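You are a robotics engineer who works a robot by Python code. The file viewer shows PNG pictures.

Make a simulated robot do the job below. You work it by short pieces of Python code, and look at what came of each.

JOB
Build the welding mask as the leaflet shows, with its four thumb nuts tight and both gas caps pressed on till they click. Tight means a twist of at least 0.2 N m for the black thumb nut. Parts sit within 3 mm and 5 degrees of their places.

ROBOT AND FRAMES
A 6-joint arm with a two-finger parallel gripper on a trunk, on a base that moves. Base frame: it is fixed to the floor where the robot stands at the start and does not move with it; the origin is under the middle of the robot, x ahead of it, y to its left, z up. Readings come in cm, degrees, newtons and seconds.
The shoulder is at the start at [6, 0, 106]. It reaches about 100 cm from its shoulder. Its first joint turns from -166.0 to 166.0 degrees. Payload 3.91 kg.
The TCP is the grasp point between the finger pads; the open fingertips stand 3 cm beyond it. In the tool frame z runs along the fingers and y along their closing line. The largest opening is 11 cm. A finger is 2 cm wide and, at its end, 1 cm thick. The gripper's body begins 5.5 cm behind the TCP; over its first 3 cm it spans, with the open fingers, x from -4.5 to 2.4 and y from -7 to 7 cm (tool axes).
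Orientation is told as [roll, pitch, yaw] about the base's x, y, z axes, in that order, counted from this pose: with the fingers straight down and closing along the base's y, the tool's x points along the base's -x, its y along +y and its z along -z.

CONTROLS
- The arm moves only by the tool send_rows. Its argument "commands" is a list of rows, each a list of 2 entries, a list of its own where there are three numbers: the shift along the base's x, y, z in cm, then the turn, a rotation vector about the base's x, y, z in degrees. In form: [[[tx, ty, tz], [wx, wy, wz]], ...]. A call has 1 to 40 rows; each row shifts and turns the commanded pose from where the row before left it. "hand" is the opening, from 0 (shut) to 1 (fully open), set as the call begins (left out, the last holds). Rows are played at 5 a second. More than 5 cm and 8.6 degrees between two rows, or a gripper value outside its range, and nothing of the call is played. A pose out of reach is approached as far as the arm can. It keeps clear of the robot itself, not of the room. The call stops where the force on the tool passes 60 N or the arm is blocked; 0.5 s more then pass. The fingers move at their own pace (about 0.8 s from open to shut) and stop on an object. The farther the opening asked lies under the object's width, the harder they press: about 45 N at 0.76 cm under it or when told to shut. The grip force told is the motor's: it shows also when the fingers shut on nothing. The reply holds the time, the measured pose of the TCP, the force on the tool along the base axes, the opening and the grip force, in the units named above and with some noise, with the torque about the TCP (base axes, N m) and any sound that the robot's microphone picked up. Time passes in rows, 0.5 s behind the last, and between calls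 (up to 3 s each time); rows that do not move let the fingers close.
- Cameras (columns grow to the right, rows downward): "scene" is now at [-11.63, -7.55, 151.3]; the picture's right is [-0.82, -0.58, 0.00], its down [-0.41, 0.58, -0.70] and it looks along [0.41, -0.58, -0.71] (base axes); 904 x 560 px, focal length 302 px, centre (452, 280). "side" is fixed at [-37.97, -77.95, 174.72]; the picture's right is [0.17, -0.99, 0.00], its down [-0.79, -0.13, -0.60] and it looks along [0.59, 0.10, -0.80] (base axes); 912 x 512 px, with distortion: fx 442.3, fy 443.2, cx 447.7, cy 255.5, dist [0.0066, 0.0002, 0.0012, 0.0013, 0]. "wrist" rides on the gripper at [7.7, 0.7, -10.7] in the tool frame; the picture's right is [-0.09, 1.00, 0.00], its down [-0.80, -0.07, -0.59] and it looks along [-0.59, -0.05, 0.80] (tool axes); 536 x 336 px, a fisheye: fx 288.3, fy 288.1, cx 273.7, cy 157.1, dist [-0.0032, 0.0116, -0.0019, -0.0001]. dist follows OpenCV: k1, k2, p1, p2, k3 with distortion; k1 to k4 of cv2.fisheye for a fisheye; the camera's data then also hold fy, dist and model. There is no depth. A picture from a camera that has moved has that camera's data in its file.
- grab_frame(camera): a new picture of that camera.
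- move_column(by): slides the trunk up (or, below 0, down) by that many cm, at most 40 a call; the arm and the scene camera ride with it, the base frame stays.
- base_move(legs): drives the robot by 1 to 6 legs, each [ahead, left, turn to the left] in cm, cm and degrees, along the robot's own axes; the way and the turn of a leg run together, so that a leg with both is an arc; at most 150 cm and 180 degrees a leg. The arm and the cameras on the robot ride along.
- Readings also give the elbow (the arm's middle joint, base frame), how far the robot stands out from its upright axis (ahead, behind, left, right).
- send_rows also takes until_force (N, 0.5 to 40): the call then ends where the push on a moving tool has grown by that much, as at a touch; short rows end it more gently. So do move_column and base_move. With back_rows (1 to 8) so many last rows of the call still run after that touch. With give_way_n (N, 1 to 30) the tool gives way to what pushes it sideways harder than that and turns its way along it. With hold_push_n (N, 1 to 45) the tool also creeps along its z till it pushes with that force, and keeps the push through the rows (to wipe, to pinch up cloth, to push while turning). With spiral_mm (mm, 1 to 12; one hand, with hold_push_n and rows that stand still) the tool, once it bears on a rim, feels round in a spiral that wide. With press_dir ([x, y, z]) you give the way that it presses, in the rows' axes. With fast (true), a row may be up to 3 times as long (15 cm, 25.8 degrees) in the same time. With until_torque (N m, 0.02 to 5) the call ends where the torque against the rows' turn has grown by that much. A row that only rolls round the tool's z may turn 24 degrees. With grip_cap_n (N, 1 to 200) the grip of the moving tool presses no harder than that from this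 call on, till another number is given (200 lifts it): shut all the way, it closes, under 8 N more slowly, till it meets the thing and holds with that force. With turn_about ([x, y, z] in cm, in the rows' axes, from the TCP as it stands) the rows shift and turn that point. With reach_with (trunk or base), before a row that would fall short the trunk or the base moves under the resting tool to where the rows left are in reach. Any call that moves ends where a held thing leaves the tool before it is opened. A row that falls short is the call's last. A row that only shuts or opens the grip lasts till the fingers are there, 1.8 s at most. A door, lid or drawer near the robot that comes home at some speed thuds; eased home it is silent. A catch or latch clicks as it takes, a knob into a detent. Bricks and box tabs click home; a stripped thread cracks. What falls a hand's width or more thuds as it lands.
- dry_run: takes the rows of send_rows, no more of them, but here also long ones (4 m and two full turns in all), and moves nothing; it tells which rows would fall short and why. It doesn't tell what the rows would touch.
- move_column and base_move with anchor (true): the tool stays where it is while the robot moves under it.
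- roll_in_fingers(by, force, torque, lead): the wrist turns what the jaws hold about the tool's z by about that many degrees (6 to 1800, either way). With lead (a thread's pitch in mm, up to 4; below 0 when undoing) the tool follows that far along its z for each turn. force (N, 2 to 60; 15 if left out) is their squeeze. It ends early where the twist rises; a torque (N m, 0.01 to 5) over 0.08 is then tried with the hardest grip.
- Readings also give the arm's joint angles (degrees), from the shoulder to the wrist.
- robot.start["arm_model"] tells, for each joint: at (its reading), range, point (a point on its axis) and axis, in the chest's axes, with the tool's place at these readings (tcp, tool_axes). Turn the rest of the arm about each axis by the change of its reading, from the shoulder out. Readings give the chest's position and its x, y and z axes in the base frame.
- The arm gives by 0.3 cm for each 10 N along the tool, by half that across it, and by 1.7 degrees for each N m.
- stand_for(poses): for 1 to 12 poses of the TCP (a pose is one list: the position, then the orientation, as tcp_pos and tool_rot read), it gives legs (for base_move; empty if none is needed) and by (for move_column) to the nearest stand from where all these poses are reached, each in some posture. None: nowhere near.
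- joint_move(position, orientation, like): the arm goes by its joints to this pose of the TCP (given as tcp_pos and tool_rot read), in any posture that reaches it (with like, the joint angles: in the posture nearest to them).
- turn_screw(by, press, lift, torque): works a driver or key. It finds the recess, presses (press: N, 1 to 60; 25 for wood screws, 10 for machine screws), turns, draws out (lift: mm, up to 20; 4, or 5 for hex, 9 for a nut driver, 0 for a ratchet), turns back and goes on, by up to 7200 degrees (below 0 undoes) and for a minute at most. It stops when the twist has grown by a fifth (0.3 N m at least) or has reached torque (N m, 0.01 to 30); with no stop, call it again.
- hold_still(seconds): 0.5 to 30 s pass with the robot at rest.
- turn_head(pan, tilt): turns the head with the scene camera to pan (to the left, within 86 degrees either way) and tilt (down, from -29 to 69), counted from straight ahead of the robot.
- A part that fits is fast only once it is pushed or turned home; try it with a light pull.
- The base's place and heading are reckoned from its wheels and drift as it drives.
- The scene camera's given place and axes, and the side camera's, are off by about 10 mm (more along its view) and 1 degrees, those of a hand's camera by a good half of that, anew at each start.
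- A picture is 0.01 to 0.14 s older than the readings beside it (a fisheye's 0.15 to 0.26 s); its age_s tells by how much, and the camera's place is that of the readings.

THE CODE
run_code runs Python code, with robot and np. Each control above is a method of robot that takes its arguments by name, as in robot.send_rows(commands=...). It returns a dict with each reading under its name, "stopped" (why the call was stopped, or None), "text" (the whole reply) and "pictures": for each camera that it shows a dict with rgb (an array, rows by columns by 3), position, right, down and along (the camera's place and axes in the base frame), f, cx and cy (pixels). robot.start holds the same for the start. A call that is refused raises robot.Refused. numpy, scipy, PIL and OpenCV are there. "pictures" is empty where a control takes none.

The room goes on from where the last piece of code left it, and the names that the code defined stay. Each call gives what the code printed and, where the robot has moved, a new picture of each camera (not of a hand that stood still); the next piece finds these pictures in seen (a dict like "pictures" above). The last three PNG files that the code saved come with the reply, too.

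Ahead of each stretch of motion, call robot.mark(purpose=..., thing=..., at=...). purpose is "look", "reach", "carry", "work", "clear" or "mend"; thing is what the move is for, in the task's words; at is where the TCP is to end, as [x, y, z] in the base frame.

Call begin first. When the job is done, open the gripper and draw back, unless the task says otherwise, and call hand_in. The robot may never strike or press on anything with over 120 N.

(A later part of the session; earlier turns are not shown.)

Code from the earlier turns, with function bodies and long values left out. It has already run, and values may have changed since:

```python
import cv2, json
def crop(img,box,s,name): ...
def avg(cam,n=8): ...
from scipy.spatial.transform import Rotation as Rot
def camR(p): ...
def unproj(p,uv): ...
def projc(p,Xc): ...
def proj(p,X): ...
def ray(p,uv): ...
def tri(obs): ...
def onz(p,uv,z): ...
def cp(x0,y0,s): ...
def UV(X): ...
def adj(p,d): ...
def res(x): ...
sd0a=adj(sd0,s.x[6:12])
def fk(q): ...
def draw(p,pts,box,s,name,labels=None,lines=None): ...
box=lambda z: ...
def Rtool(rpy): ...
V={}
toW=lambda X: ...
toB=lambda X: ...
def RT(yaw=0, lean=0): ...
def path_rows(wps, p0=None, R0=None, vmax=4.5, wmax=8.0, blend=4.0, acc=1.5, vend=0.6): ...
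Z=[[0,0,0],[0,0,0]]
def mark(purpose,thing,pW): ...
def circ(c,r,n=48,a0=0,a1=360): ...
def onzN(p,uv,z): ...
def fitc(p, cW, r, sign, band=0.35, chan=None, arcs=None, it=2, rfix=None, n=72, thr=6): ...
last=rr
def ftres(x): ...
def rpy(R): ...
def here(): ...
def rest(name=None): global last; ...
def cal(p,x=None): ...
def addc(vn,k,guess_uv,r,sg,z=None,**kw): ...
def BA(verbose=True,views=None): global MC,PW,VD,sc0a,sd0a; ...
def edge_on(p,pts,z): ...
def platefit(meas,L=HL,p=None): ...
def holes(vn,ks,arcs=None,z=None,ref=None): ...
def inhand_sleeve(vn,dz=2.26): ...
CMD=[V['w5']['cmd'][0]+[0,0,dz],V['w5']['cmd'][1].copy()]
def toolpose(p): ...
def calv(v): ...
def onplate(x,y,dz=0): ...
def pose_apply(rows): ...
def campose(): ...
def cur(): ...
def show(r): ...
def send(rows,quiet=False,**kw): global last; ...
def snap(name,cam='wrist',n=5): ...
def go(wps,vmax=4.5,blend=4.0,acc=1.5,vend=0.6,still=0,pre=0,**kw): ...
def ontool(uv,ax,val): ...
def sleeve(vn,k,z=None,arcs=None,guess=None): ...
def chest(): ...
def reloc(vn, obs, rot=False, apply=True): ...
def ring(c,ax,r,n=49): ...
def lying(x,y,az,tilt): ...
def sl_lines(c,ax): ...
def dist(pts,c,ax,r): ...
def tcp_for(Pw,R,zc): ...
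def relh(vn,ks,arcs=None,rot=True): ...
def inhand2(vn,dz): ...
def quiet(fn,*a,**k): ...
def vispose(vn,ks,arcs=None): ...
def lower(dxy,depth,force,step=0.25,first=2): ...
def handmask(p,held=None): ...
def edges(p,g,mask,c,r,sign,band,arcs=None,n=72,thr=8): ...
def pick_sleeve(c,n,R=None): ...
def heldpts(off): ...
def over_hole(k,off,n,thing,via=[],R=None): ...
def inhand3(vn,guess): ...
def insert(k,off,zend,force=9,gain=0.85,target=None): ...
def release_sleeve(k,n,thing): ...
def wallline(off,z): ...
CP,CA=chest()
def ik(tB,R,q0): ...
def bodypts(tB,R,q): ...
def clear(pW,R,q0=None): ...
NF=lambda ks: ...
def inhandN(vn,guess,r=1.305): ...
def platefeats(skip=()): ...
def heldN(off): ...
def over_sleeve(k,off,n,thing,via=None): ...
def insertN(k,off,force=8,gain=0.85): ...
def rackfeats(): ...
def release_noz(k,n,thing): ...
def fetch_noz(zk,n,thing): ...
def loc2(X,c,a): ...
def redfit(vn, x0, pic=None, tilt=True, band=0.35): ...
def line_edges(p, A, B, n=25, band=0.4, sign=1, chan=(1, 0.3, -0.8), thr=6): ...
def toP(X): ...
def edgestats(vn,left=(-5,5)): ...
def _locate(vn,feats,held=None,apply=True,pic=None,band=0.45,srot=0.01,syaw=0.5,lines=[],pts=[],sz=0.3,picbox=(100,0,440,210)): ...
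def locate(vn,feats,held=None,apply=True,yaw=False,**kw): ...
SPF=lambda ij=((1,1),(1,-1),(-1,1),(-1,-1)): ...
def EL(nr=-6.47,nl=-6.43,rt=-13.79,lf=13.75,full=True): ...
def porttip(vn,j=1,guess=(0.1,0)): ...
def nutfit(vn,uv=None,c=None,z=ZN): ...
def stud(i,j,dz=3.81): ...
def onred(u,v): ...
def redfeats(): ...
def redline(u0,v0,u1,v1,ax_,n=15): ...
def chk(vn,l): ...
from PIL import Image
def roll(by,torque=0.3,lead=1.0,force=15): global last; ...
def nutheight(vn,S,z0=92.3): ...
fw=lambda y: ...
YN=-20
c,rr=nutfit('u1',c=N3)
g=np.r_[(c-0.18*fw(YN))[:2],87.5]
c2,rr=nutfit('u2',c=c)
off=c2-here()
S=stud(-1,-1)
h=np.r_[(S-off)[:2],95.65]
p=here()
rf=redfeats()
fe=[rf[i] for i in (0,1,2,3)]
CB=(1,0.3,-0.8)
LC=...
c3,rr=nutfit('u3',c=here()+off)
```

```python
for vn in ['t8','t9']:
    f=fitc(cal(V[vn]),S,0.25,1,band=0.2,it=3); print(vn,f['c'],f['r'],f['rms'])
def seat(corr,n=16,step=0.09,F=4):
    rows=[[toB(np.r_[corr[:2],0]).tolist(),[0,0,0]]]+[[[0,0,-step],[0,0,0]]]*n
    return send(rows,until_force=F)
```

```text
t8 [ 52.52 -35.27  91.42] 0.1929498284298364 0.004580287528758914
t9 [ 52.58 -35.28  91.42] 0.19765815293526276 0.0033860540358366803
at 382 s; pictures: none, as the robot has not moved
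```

```python
r=seat(np.array([0.14,-0.02]))
rest('u4'); show(last)
x=locate('u4',fe,lines=LC,apply=True)
c4,rr=nutfit('u4',c=here()+off)
print(here(),'nut',c4,'off',c4-here(),'stud',S,'corr',S-c4)
```

```text
t 384.7 cmd [ 52.32 -35.19  95.14] [  0.   0. -20.] cam-cmd [-0.06  0.1   0.26] read-cmd [-0.02 -0.04  0.25] F [ 0.32  0.26 -0.9 ] M [ 0.   -0.01  0.  ] gap 2.59 grip 21.9 q [36.0, 31.2, 0.0, 105.3, -0.7, 43.6, -15.8] trunk 6.5 ["stopped in row 9: the force on the tool changed by as much as was asked; the commanded pose now lies on the row's line, as far along as the tool got"]
t 385.2 cmd [ 52.32 -35.19  95.14] [  0.   0. -20.] cam-cmd [-0.07  0.12  0.24] read-cmd [-0.03 -0.02  0.23] F [-0.14 -0.02  0.4 ] M [-0.03 -0.01  0.02] gap 2.59 grip 22.2 q [35.9, 31.2, 0.0, 105.4, -0.7, 43.5, -15.8] trunk 6.5 ['mean force: [-0.36, 0.14, 0.78]']
  locate [ 0.06 -0.02 -0.01] [-0.    0.   -0.07] n [41, 70, 72, 72, 20, 3, 10, 10, 1, 2] med 0.012
  nut [ 52.6  -35.3   93.12] hole r 0.317 rms 0.004 n 72 rim 1.331 (1.29..1.47)
[ 52.38 -35.21  95.12] nut [ 52.6  -35.3   93.12] off [ 0.21 -0.09 -2.  ] stud [ 52.54 -35.28  91.42] corr [-0.06  0.03 -1.71]
at 385 s; pictures: scene, wrist, side
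```

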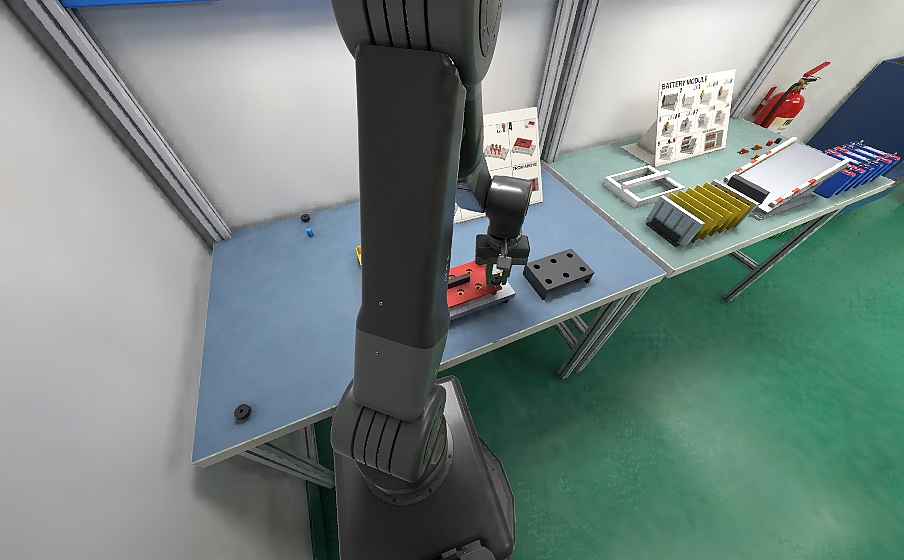

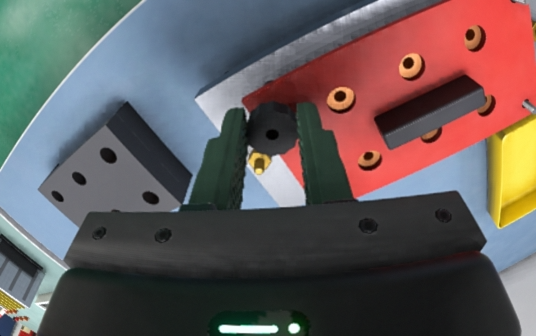

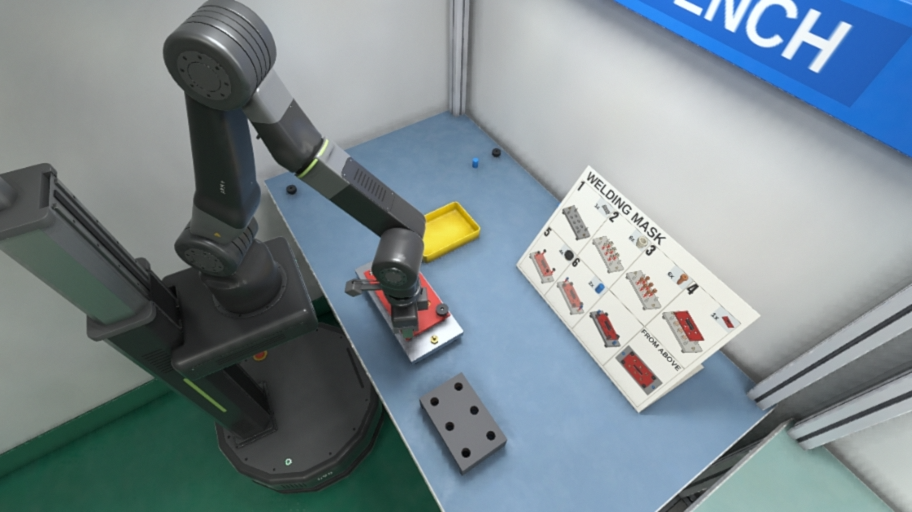

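```python
r=seat(np.array([-0.05,0.025]),n=14,step=0.08,F=5)
rest('u5'); show(last)
x=locate('u5',fe,lines=LC,apply=True)
c4,rr=nutfit('u5',c=here()+off)
print(here(),'nut',c4,'off',c4-here(),'stud',S,'corr',S-c4)
```

```text
t 387.8 cmd [ 52.33 -35.18  94.38] [  0.   0. -20.] cam-cmd [-0.22  0.15  0.24] read-cmd [-0.    0.1   0.26] F [0.47 4.   1.4 ] M [ 0.11 -0.01  0.  ] gap 2.59 grip 21.9 q [36.1, 32.0, 0.0, 105.6, -0.4, 42.6, -16.2] trunk 6.5 ["stopped in row 10: the force on the tool changed by as much as was asked; the commanded pose now lies on the row's line, as far along as the tool got"]
t 388.3 cmd [ 52.33 -35.18  94.38] [  0.   0. -20.] cam-cmd [-0.22  0.16  0.24] read-cmd [-0.    0.1   0.26] F [-0.05  3.64  1.4 ] M [ 0.11 -0.03  0.01] gap 2.59 grip 22.0 q [36.1, 32.0, 0.0, 105.6, -0.4, 42.6, -16.2] trunk 6.5 ['mean force: [2.64, 2.01, 1.35]']
  locate [-0.05  0.02  0.12] [ 0.    0.   -0.19] n [40, 72, 72, 72, 20, 4, 10, 8, 0, 3] med 0.012
  nut [ 52.48 -35.25  92.5 ] hole r 0.318 rms 0.003 n 72 rim 1.324 (1.28..1.36)
[ 52.29 -35.16  94.5 ] nut [ 52.48 -35.25  92.5 ] off [ 0.2  -0.08 -2.  ] stud [ 52.54 -35.28  91.42] corr [ 0.06 -0.03 -1.08]
at 388 s; pictures: scene, wrist, side
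```

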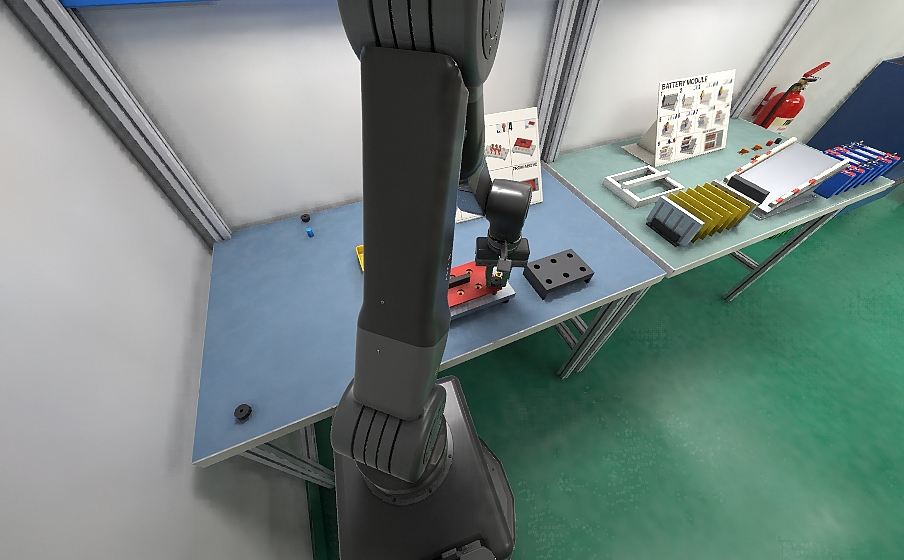

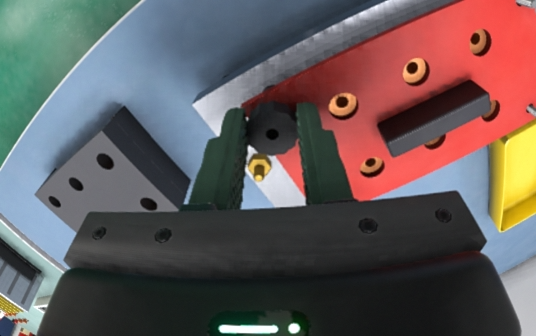

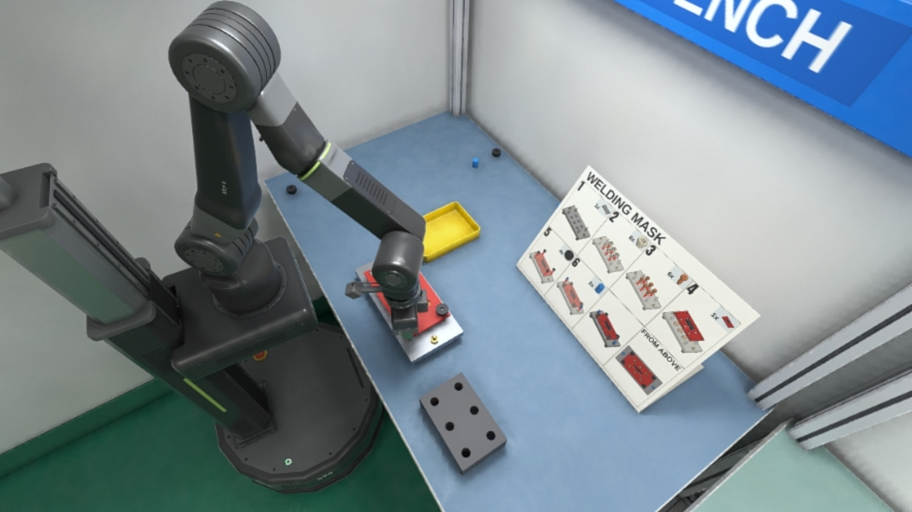

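```python
mark('work','thumb nut 2',here()+[0,0,-0.4])
def start_thread(relief=(0,0),angs=(8,16,20,20,20,16,8),sgn=-1):
    rows=[[toB(np.r_[relief,0.]).tolist(),[0,0,0]],Z]+[[[0,0,0],[0,0,sgn*a]] for a in angs]+[Z]
    return send(rows,hold_push_n=4,until_torque=0.25)
r=start_thread((0.0,0.05))
if not r['stopped']:
    r=roll(1800)
    print(r['stopped'])
rest('u6')
crop(V['u6']['rgb'],(180,60,360,180),7,'a.png')
```

```text
t 390.5 cmd [ 52.5  -35.23  94.57] [  0.   0. 232.] cam-cmd [-0.11  0.18  0.18] read-cmd [-0.02  0.04  0.08] F [4.45 1.82 4.5 ] M [-0.01  0.01  0.03] gap 2.59 grip 21.9 q [36.3, 32.1, 0.0, 105.4, 0.4, 42.7, 91.0] trunk 6.5 []
moved [ 0.05 -0.03 -0.16] rot [-0.3, -0.3, 117.4]
t 449.6 cmd [ 52.55 -35.26  94.42] [  0.   0. 171.] cam-cmd [-0.1   0.19  0.03] read-cmd [-0.02  0.03  0.23] F [-0.01 -0.86 -0.5 ] M [ 0.   -0.01  0.01] gap 4.12 grip 0.2 q [36.2, 32.3, 0.0, 105.3, 0.1, 42.8, 152.2] trunk 6.5 ['mean force: [-0.33, -0.31, -0.23]', 'fingers rolled: 960.0', 'strokes: 6']
None
at 450 s; pictures: scene, wrist, side, a.png
```

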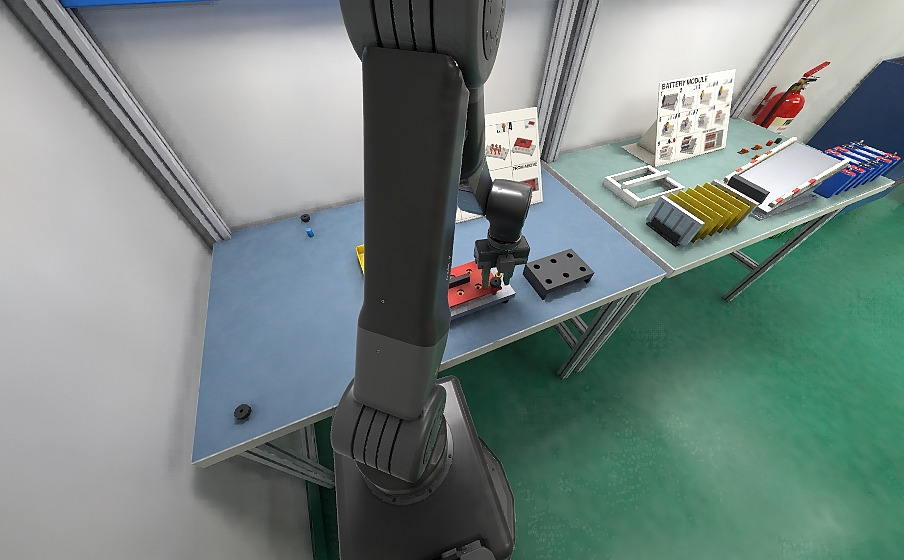

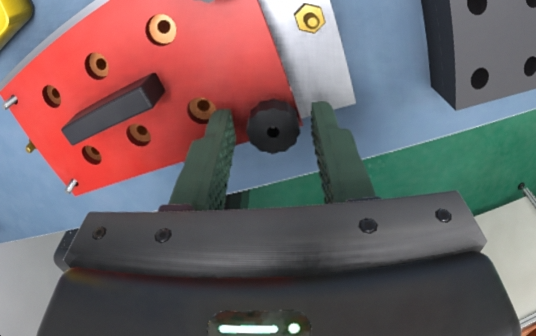

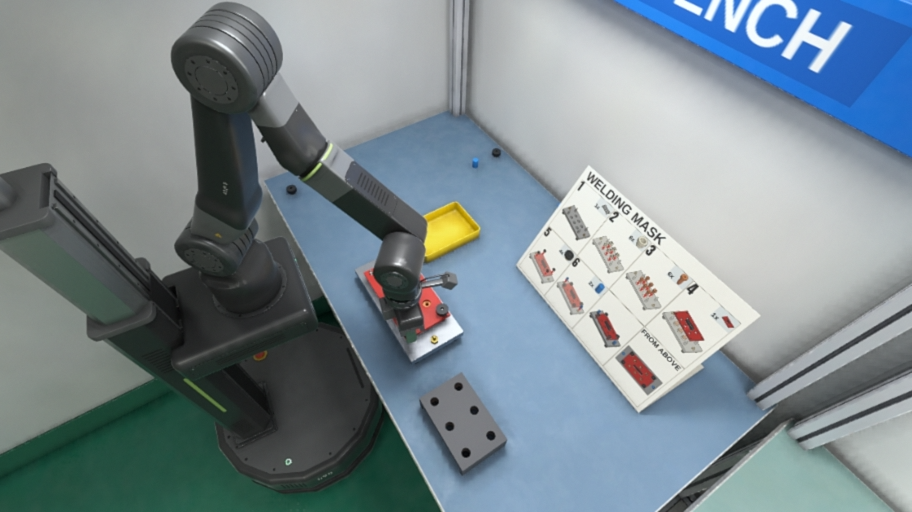

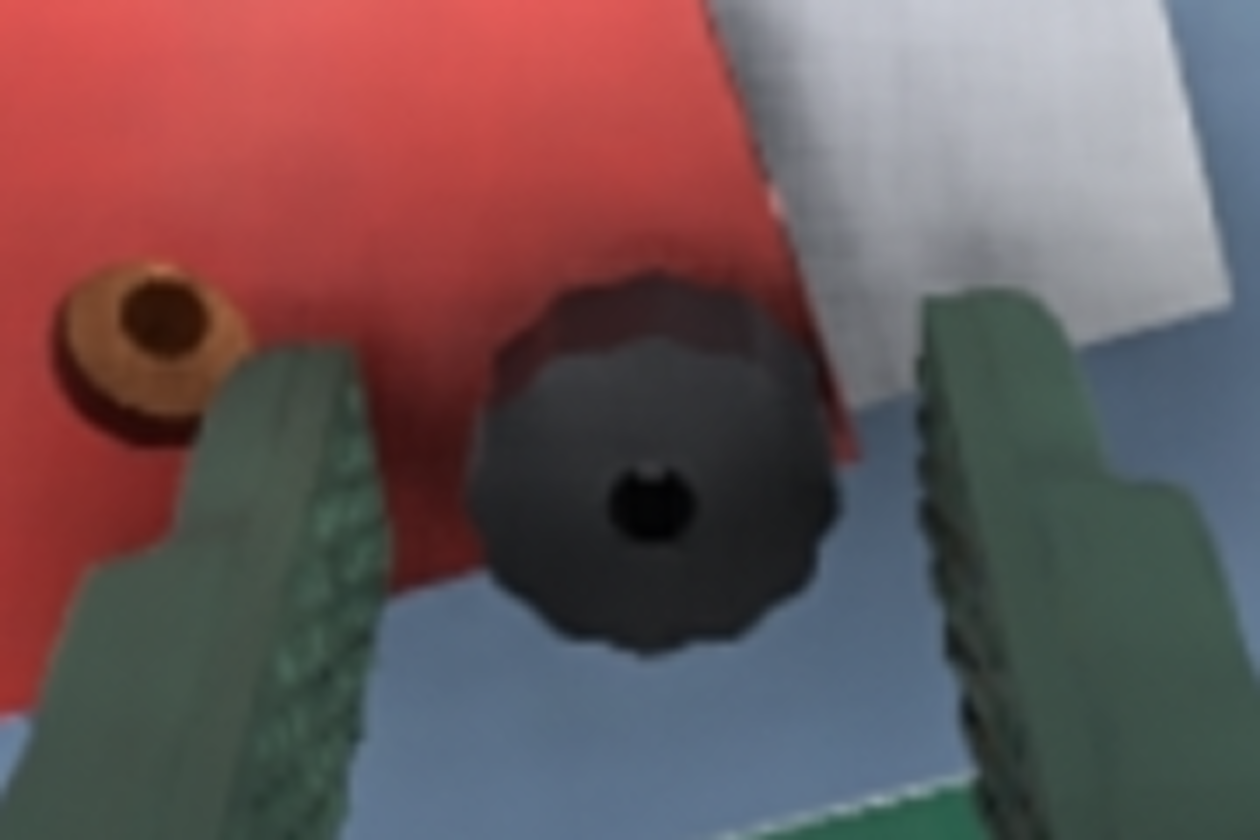

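```python
r=roll(1080)
print(r['stopped'])
snap('u7')
crop(V['u7']['rgb'],(180,60,360,180),7,'a.png')
```

```text
moved [-0.14 -0.08  0.09] rot [-0.3, 1.4, -148.7]
t 521.1 cmd [ 52.41 -35.34  94.51] [  0.    0.  -95.1] cam-cmd [-0.06  0.22  0.17] read-cmd [-0.08 -0.01  0.09] F [-0.88 -0.35  0.1 ] M [-0.04 -0.02  0.  ] gap 4.17 grip 0.1 q [36.8, 32.4, 0.0, 104.5, 1.4, 44.0, 56.8] trunk 6.5 ['mean force: [0.05, -0.29, 0.09]', 'fingers rolled: 805.0', 'strokes: 7']
None
at 521 s; pictures: scene, wrist, side, a.png
```

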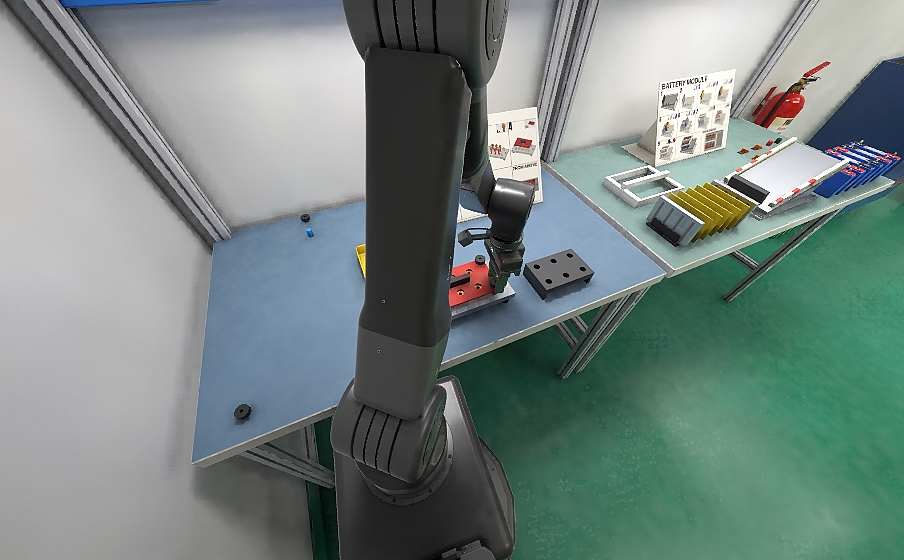

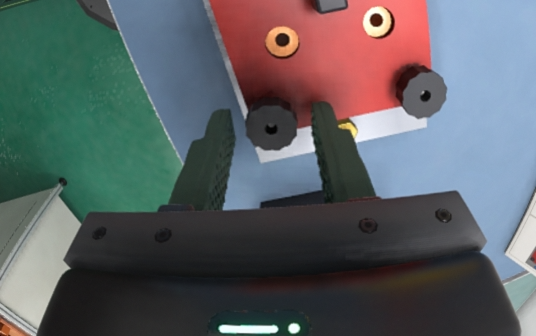

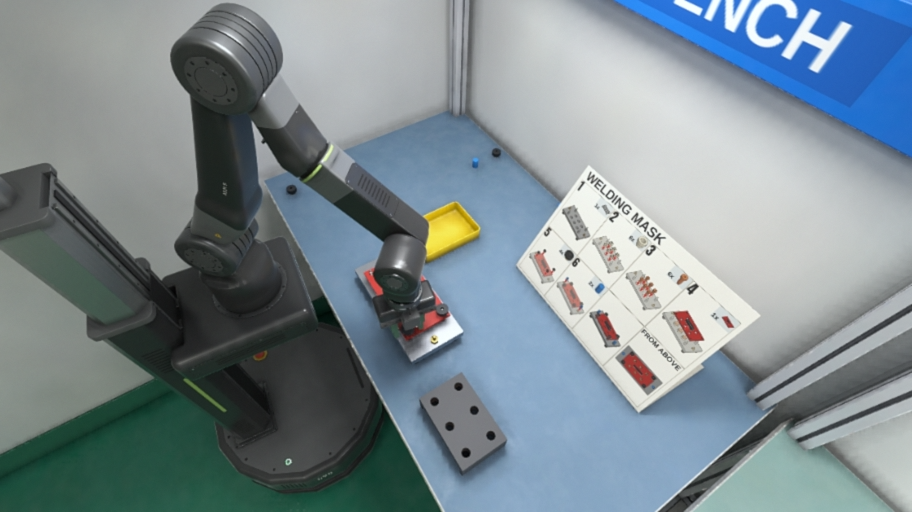

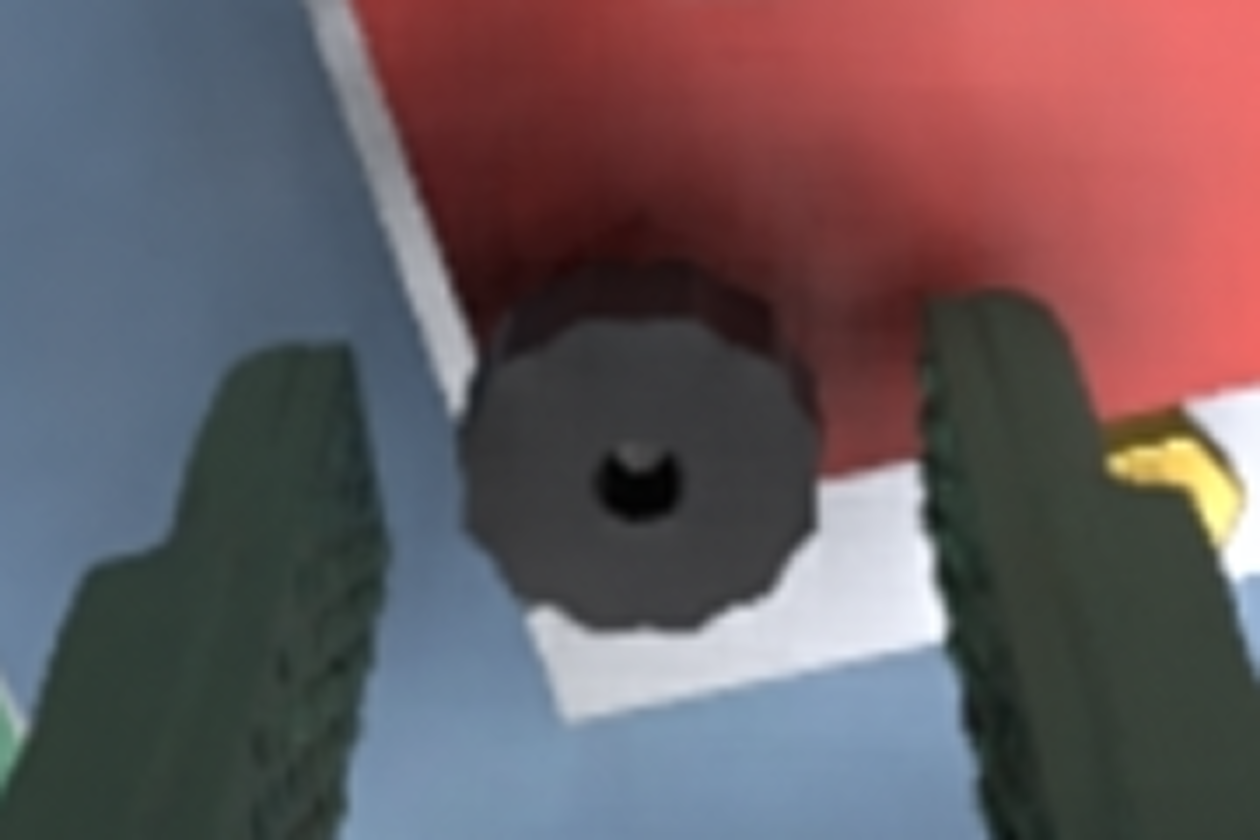

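```python
print(r['text'])
print({k:v for k,v in r.items() if k not in('text','pictures')})
print(here(), rpy(campose()[1]))
V['u7']['cmd']=(V['u7']['cmd'][0]+toB(np.array([0.1,0.2,0])),V['u7']['cmd'][1])
LD=[redline(5.45,-7,5.45,-3,0,10),redline(-1,-10.05,2.5,-10.05,1,8),((-6.3,-13.757,0),(-3.5,-13.757,0),1,CB,0.45,10),((1.5,-13.757,0),(6,-13.757,0),1,CB,0.45,10),((-6.478,-7,0),(-6.478,0,0),0,CB,0.3,10)]
x=locate('u7',[rf[0],rf[3]],lines=LD,pic='a.png',picbox=(130,0,530,210),apply=False,srot=1.0)
```

```text
time: 521.1
tcp_pos: [2.6, -63.1, 94.6]
tool_rot: [-0.3, 1.4, -148.7]
ft_force: [-0.8, 0.5, 0.1]
mean force: [0.05, -0.29, 0.09]
moment: [-0.04, 0.02, 0.0]
finger_gap: 4.17
grip_force: 0.1
joint angles: [36.8, 32.4, 0.0, 104.5, 1.4, 44.0, 56.8]
elbow: [9.21, -42.41, 145.0]
trunk travel left (down, up): [-47.5, 6.5]
robot x, y, heading: [5.91, -18.97, -54.3]
stands out: [43.9, 28.0, 28.0, 34.1]
chest position: [5.88, -19.0, 106.11]
chest axes: [[0.5855, -0.8107, -0.0006], [0.8107, 0.5855, 0.0009], [-0.0004, -0.001, 1.0]]
head pan, tilt: [-18.1, 50.0]
fingers rolled: 805.0
strokes: 7
{'stopped': None, 'time': 521.1, 'tcp_pos': [2.6, -63.1, 94.6], 'tool_rot': [-0.3, 1.4, -148.7], 'ft_force': [-0.8, 0.5, 0.1], 'mean force': [0.05, -0.29, 0.09], 'moment': [-0.04, 0.02, 0.0], 'finger_gap': 4.17, 'grip_force': 0.1, 'joint angles': [36.8, 32.4, 0.0, 104.5, 1.4, 44.0, 56.8], 'elbow': [9.21, -42.41, 145.0], 'trunk travel left (down, up)': [-47.5, 6.5], 'robot x, y, heading': [5.91, -18.97, -54.3], 'stands out': [43.9, 28.0, 28.0, 34.1], 'chest position': [5.88, -19.0, 106.11], 'chest axes': [[0.5855, -0.8107, -0.0006], [0.8107, 0.5855, 0.0009], [-0.0004, -0.001, 1.0]], 'head pan, tilt': [-18.1, 50.0], 'fingers rolled': 805.0, 'strokes': 7}
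[ 52.41 -35.34  94.51] [ -0.24   1.39 -95.17]
  locate [ 0.17  0.01 -0.03] [ 1.11  0.92 -0.6 ] n [60, 72, 7, 7, 10, 10, 0] med 0.013
at 521 s; pictures: a.png
```

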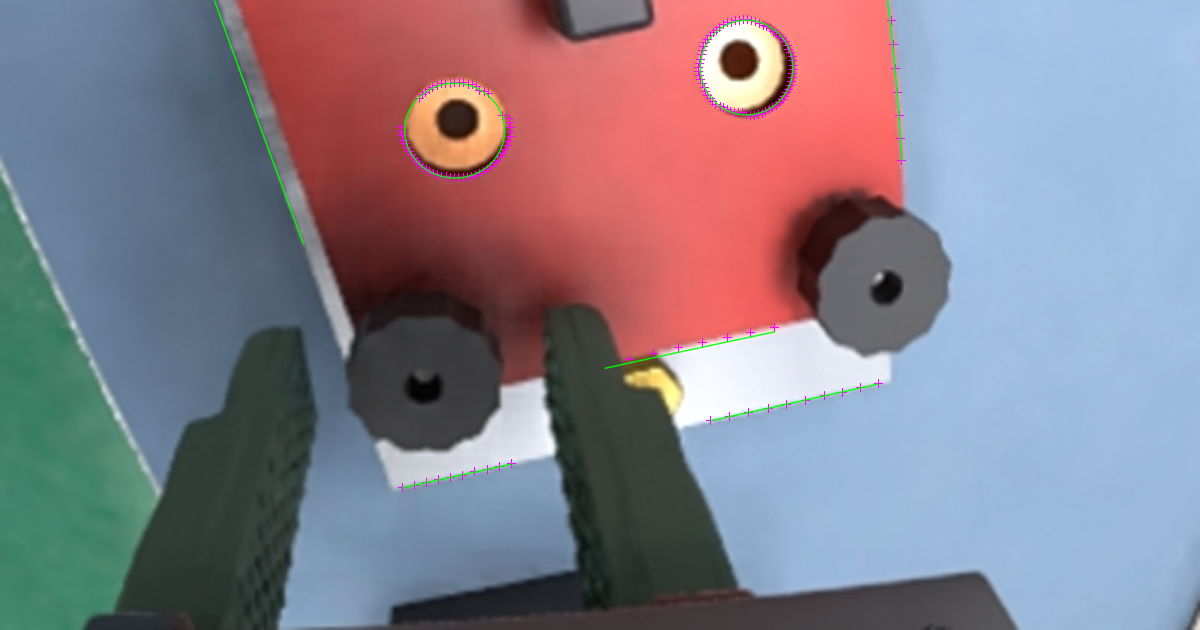

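```python
r=roll(360)
print(r['text'])
snap('u8')
Image.fromarray(np.hstack([cv2.resize(V[k]['rgb'][60:180,210:340],None,fx=6,fy=6,interpolation=cv2.INTER_CUBIC) for k in ['u7','u8']])).save('a.png')
```

```text
moved [0.03 0.01 0.  ] rot [0.1, 1.6, -122.0]
t 547.9 cmd [ 52.44 -35.33  94.51] [  0.    0.  -68.4] cam-cmd [-0.03  0.08  0.16] read-cmd [-0.11  0.13  0.1 ] F [-0.2 -0.6 -0.8] M [-0.04  0.03 -0.02] gap 3.98 grip 0.0 q [36.7, 32.5, 0.0, 104.3, 1.3, 44.5, 30.0] trunk 6.5 ['mean force: [0.42, 0.02, -0.12]', 'fingers rolled: 150.0', 'strokes: 4', 'stopped: the twist at the wrist rose to the torque asked for']
time: 547.9
tcp_pos: [2.73, -63.01, 94.61]
tool_rot: [0.1, 1.6, -122.0]
ft_force: [-0.6, -0.2, -0.8]
mean force: [0.42, 0.02, -0.12]
moment: [0.0, 0.05, -0.02]
finger_gap: 3.98
grip_force: 0.0
joint angles: [36.7, 32.5, 0.0, 104.3, 1.3, 44.5, 30.0]
elbow: [9.29, -42.73, 145.06]
trunk travel left (down, up): [-47.5, 6.5]
robot x, y, heading: [5.91, -18.97, -54.3]
stands out: [44.0, 28.0, 28.0, 34.2]
chest position: [5.88, -19.0, 106.11]
chest axes: [[0.5855, -0.8107, -0.0006], [0.8107, 0.5855, 0.0009], [-0.0004, -0.001, 1.0]]
head pan, tilt: [-18.1, 50.0]
fingers rolled: 150.0
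strokes: 4
stopped: the twist at the wrist rose to the torque asked for
at 548 s; pictures: scene, wrist, side, a.png
```

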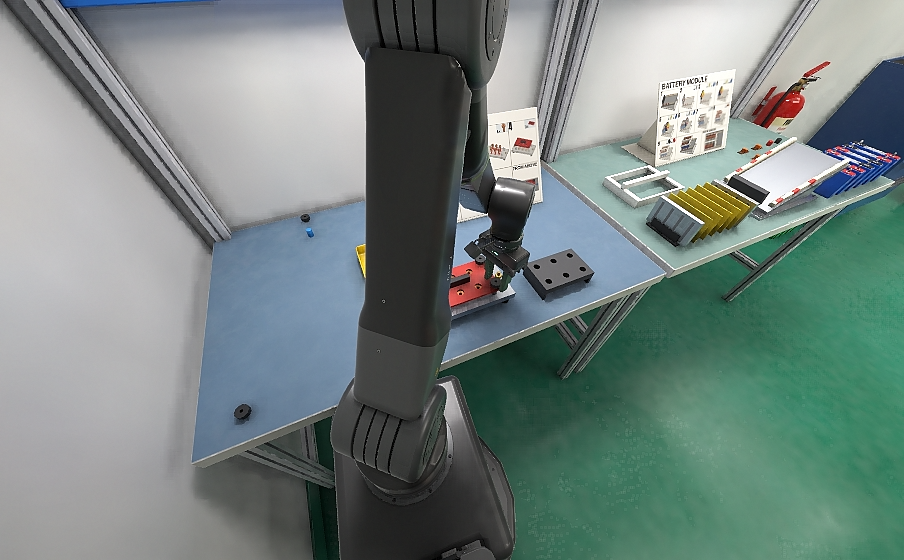

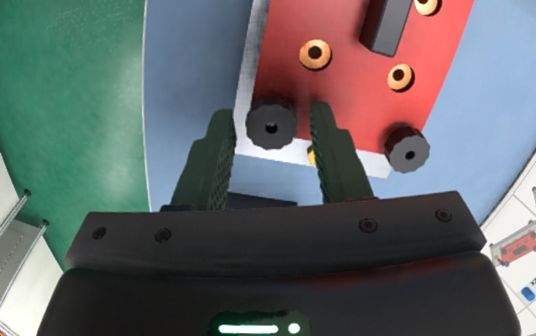

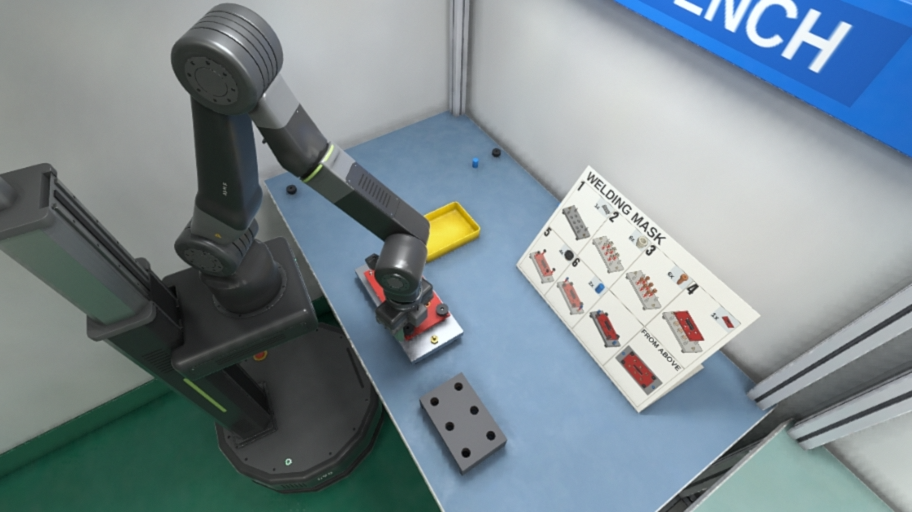

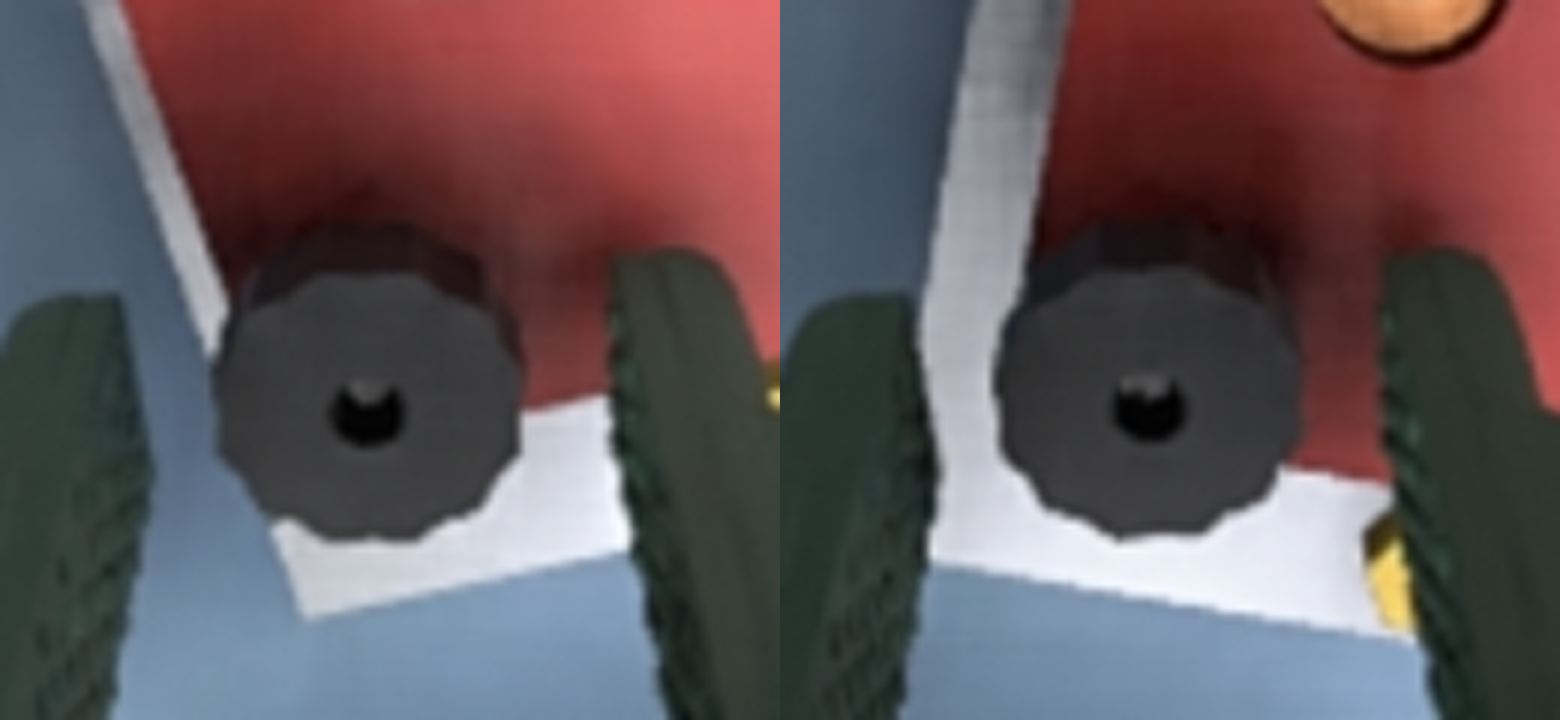

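```python
t2,R2=campose(); Rr=Rtool(last['tool_rot'])
CMD[1]=Rot.from_matrix(np.array([R2,Rr])).mean().as_matrix()
print(rpy(CMD[1]),rpy(R2),rpy(Rr))
V['u8']['cmd']=(CMD[0]+toB(np.array([0.15,0.15,0])),CMD[1].copy())
LD=[redline(5.45,-7,5.45,-1,0,10),redline(-1,-10.05,2.5,-10.05,1,8),((-6.3,-13.757,0),(-3.5,-13.757,0),1,CB,0.45,10),((1.5,-13.757,0),(6,-13.757,0),1,CB,0.45,10),((-6.478,-13.4,0),(-6.478,-11,0),0,CB,0.3,10)]
x=locate('u8',[rf[0],rf[3],rf[4]],lines=LD,pic='a.png',picbox=(130,0,530,210),apply=True,srot=0.4)
print(here(),nutheight('u8',stud(-1,-1),92.0),nutheight('u8',stud(1,-1),92.0))
N1=np.array([41.8,23.2,85.5])
for y in (0,20,40,60):
    print(y,clear(np.r_[N1[:2],87.5],RT(y)))
```

```text
[  0.13   1.65 -68.45] [  0.17   1.7  -68.49] [  0.1   1.6 -68.4]
  locate [-0.05  0.01  0.04] [-0.05  0.08  0.03] n [54, 72, 36, 10, 3, 9, 4, 1] med 0.019
[ 52.54 -35.17  94.55] (np.float64(92.05000000000054), array([271.22, 128.16]), array([-0.06,  0.03]), np.float64(0.3056438903015352)) (np.float64(92.03000000000053), array([409.72, 154.92]), array([ 0.06, -0.  ]), np.float64(0.3114587441739457))
0 (array([-71.81,  38.73,   0.  , 116.33,  -0.05,  24.95,  71.3 ]), np.float64(0.0), {'forearm': -2.2, 'wrist': 2.7, 'body': 1.6, 'camera': 5.1, 'tips': 5.7}, {'forearm': 60.2, 'wrist': 55.8, 'body': 57.3, 'camera': 68.0, 'tips': 60.8}, {'forearm': 103.0, 'wrist': 103.3, 'body': 92.7, 'camera': 96.5, 'tips': 84.2})
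20 (array([-71.81,  38.73,   0.  , 116.33,  -0.05,  24.95,  51.3 ]), np.float64(0.0), {'forearm': -2.2, 'wrist': 2.7, 'body': 1.4, 'camera': 7.7, 'tips': 5.6}, {'forearm': 60.2, 'wrist': 55.8, 'body': 57.0, 'camera': 67.8, 'tips': 60.3}, {'forearm': 103.0, 'wrist': 103.3, 'body': 92.7, 'camera': 96.5, 'tips': 84.2})
40 (array([-71.81,  38.73,   0.  , 116.34,  -0.05,  24.95,  31.3 ]), np.float64(0.0), {'forearm': -2.2, 'wrist': 2.7, 'body': 1.6, 'camera': 10.0, 'tips': 5.7}, {'forearm': 60.2, 'wrist': 55.8, 'body': 56.0, 'camera': 66.4, 'tips': 59.4}, {'forearm': 103.0, 'wrist': 103.3, 'body': 92.7, 'camera': 96.5, 'tips': 84.2})
60 (array([-71.81,  38.73,   0.  , 116.34,  -0.05,  24.94,  11.3 ]), np.float64(0.0), {'forearm': -2.2, 'wrist': 2.7, 'body': 2.7, 'camera': 12.2, 'tips': 6.2}, {'forearm': 60.2, 'wrist': 55.8, 'body': 54.9, 'camera': 64.6, 'tips': 58.9}, {'forearm': 103.0, 'wrist': 103.3, 'body': 92.7, 'camera': 96.5, 'tips': 84.2})
at 548 s; pictures: a.png
```

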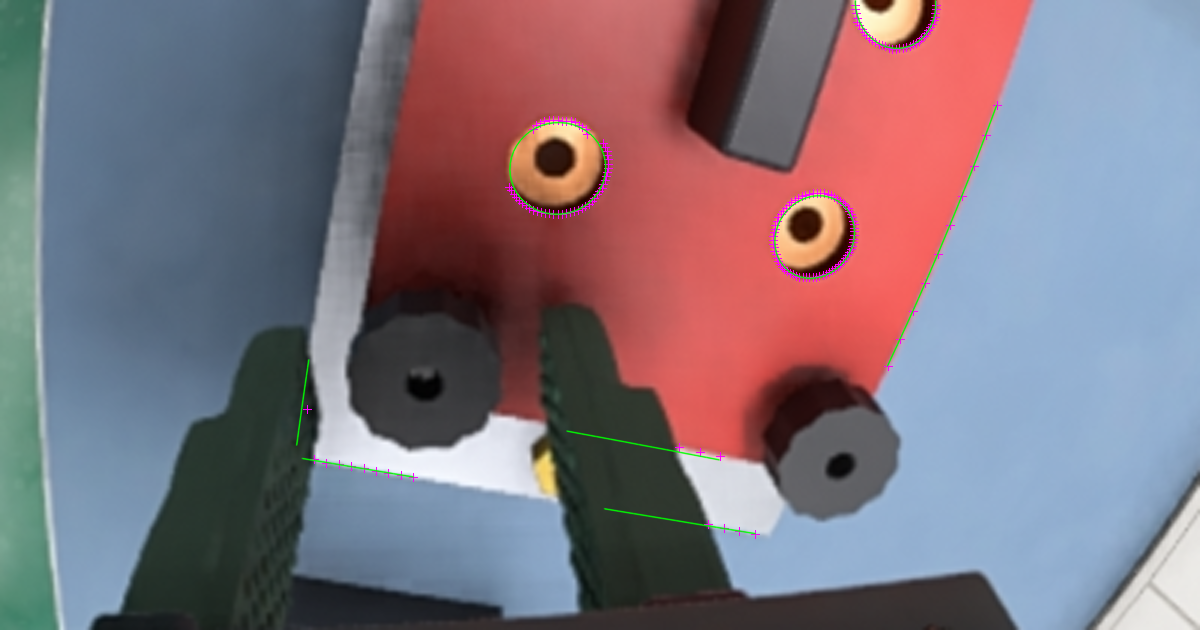

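```python
sd=snap('sd8','side'); sc=snap('sc8','scene')
sda=dict(sd0a); sda['rgb']=sd['rgb']
q=last['joint angles']; _,_,pts=fk(q); PB=np.array([CP+CA.T@p_ for p_ in pts]); print(toW(PB))
BP=bodypts(cur()[0],cur()[1],q)
draw(sda,np.concatenate([PB,toB(BP['forearm'])]),(130,0,480,360),4,'a.png')
Image.fromarray(sd['rgb']).resize((1824,1024),Image.LANCZOS).save('b.png')
Image.fromarray(sc['rgb'][150:560,0:500]).resize((1500,1230),Image.LANCZOS).save('c.png')
```

```text
[[ 24.81  -6.57  88.07]
 [ 24.82  -6.57 106.07]
 [ 30.34 -10.78 116.95]
 [ 39.86 -18.02 145.02]
 [ 43.24 -20.58 133.19]
 [ 52.54 -35.84 115.24]
 [ 52.48 -35.65 108.25]]
at 548 s; pictures: a.png, b.png, c.png
```

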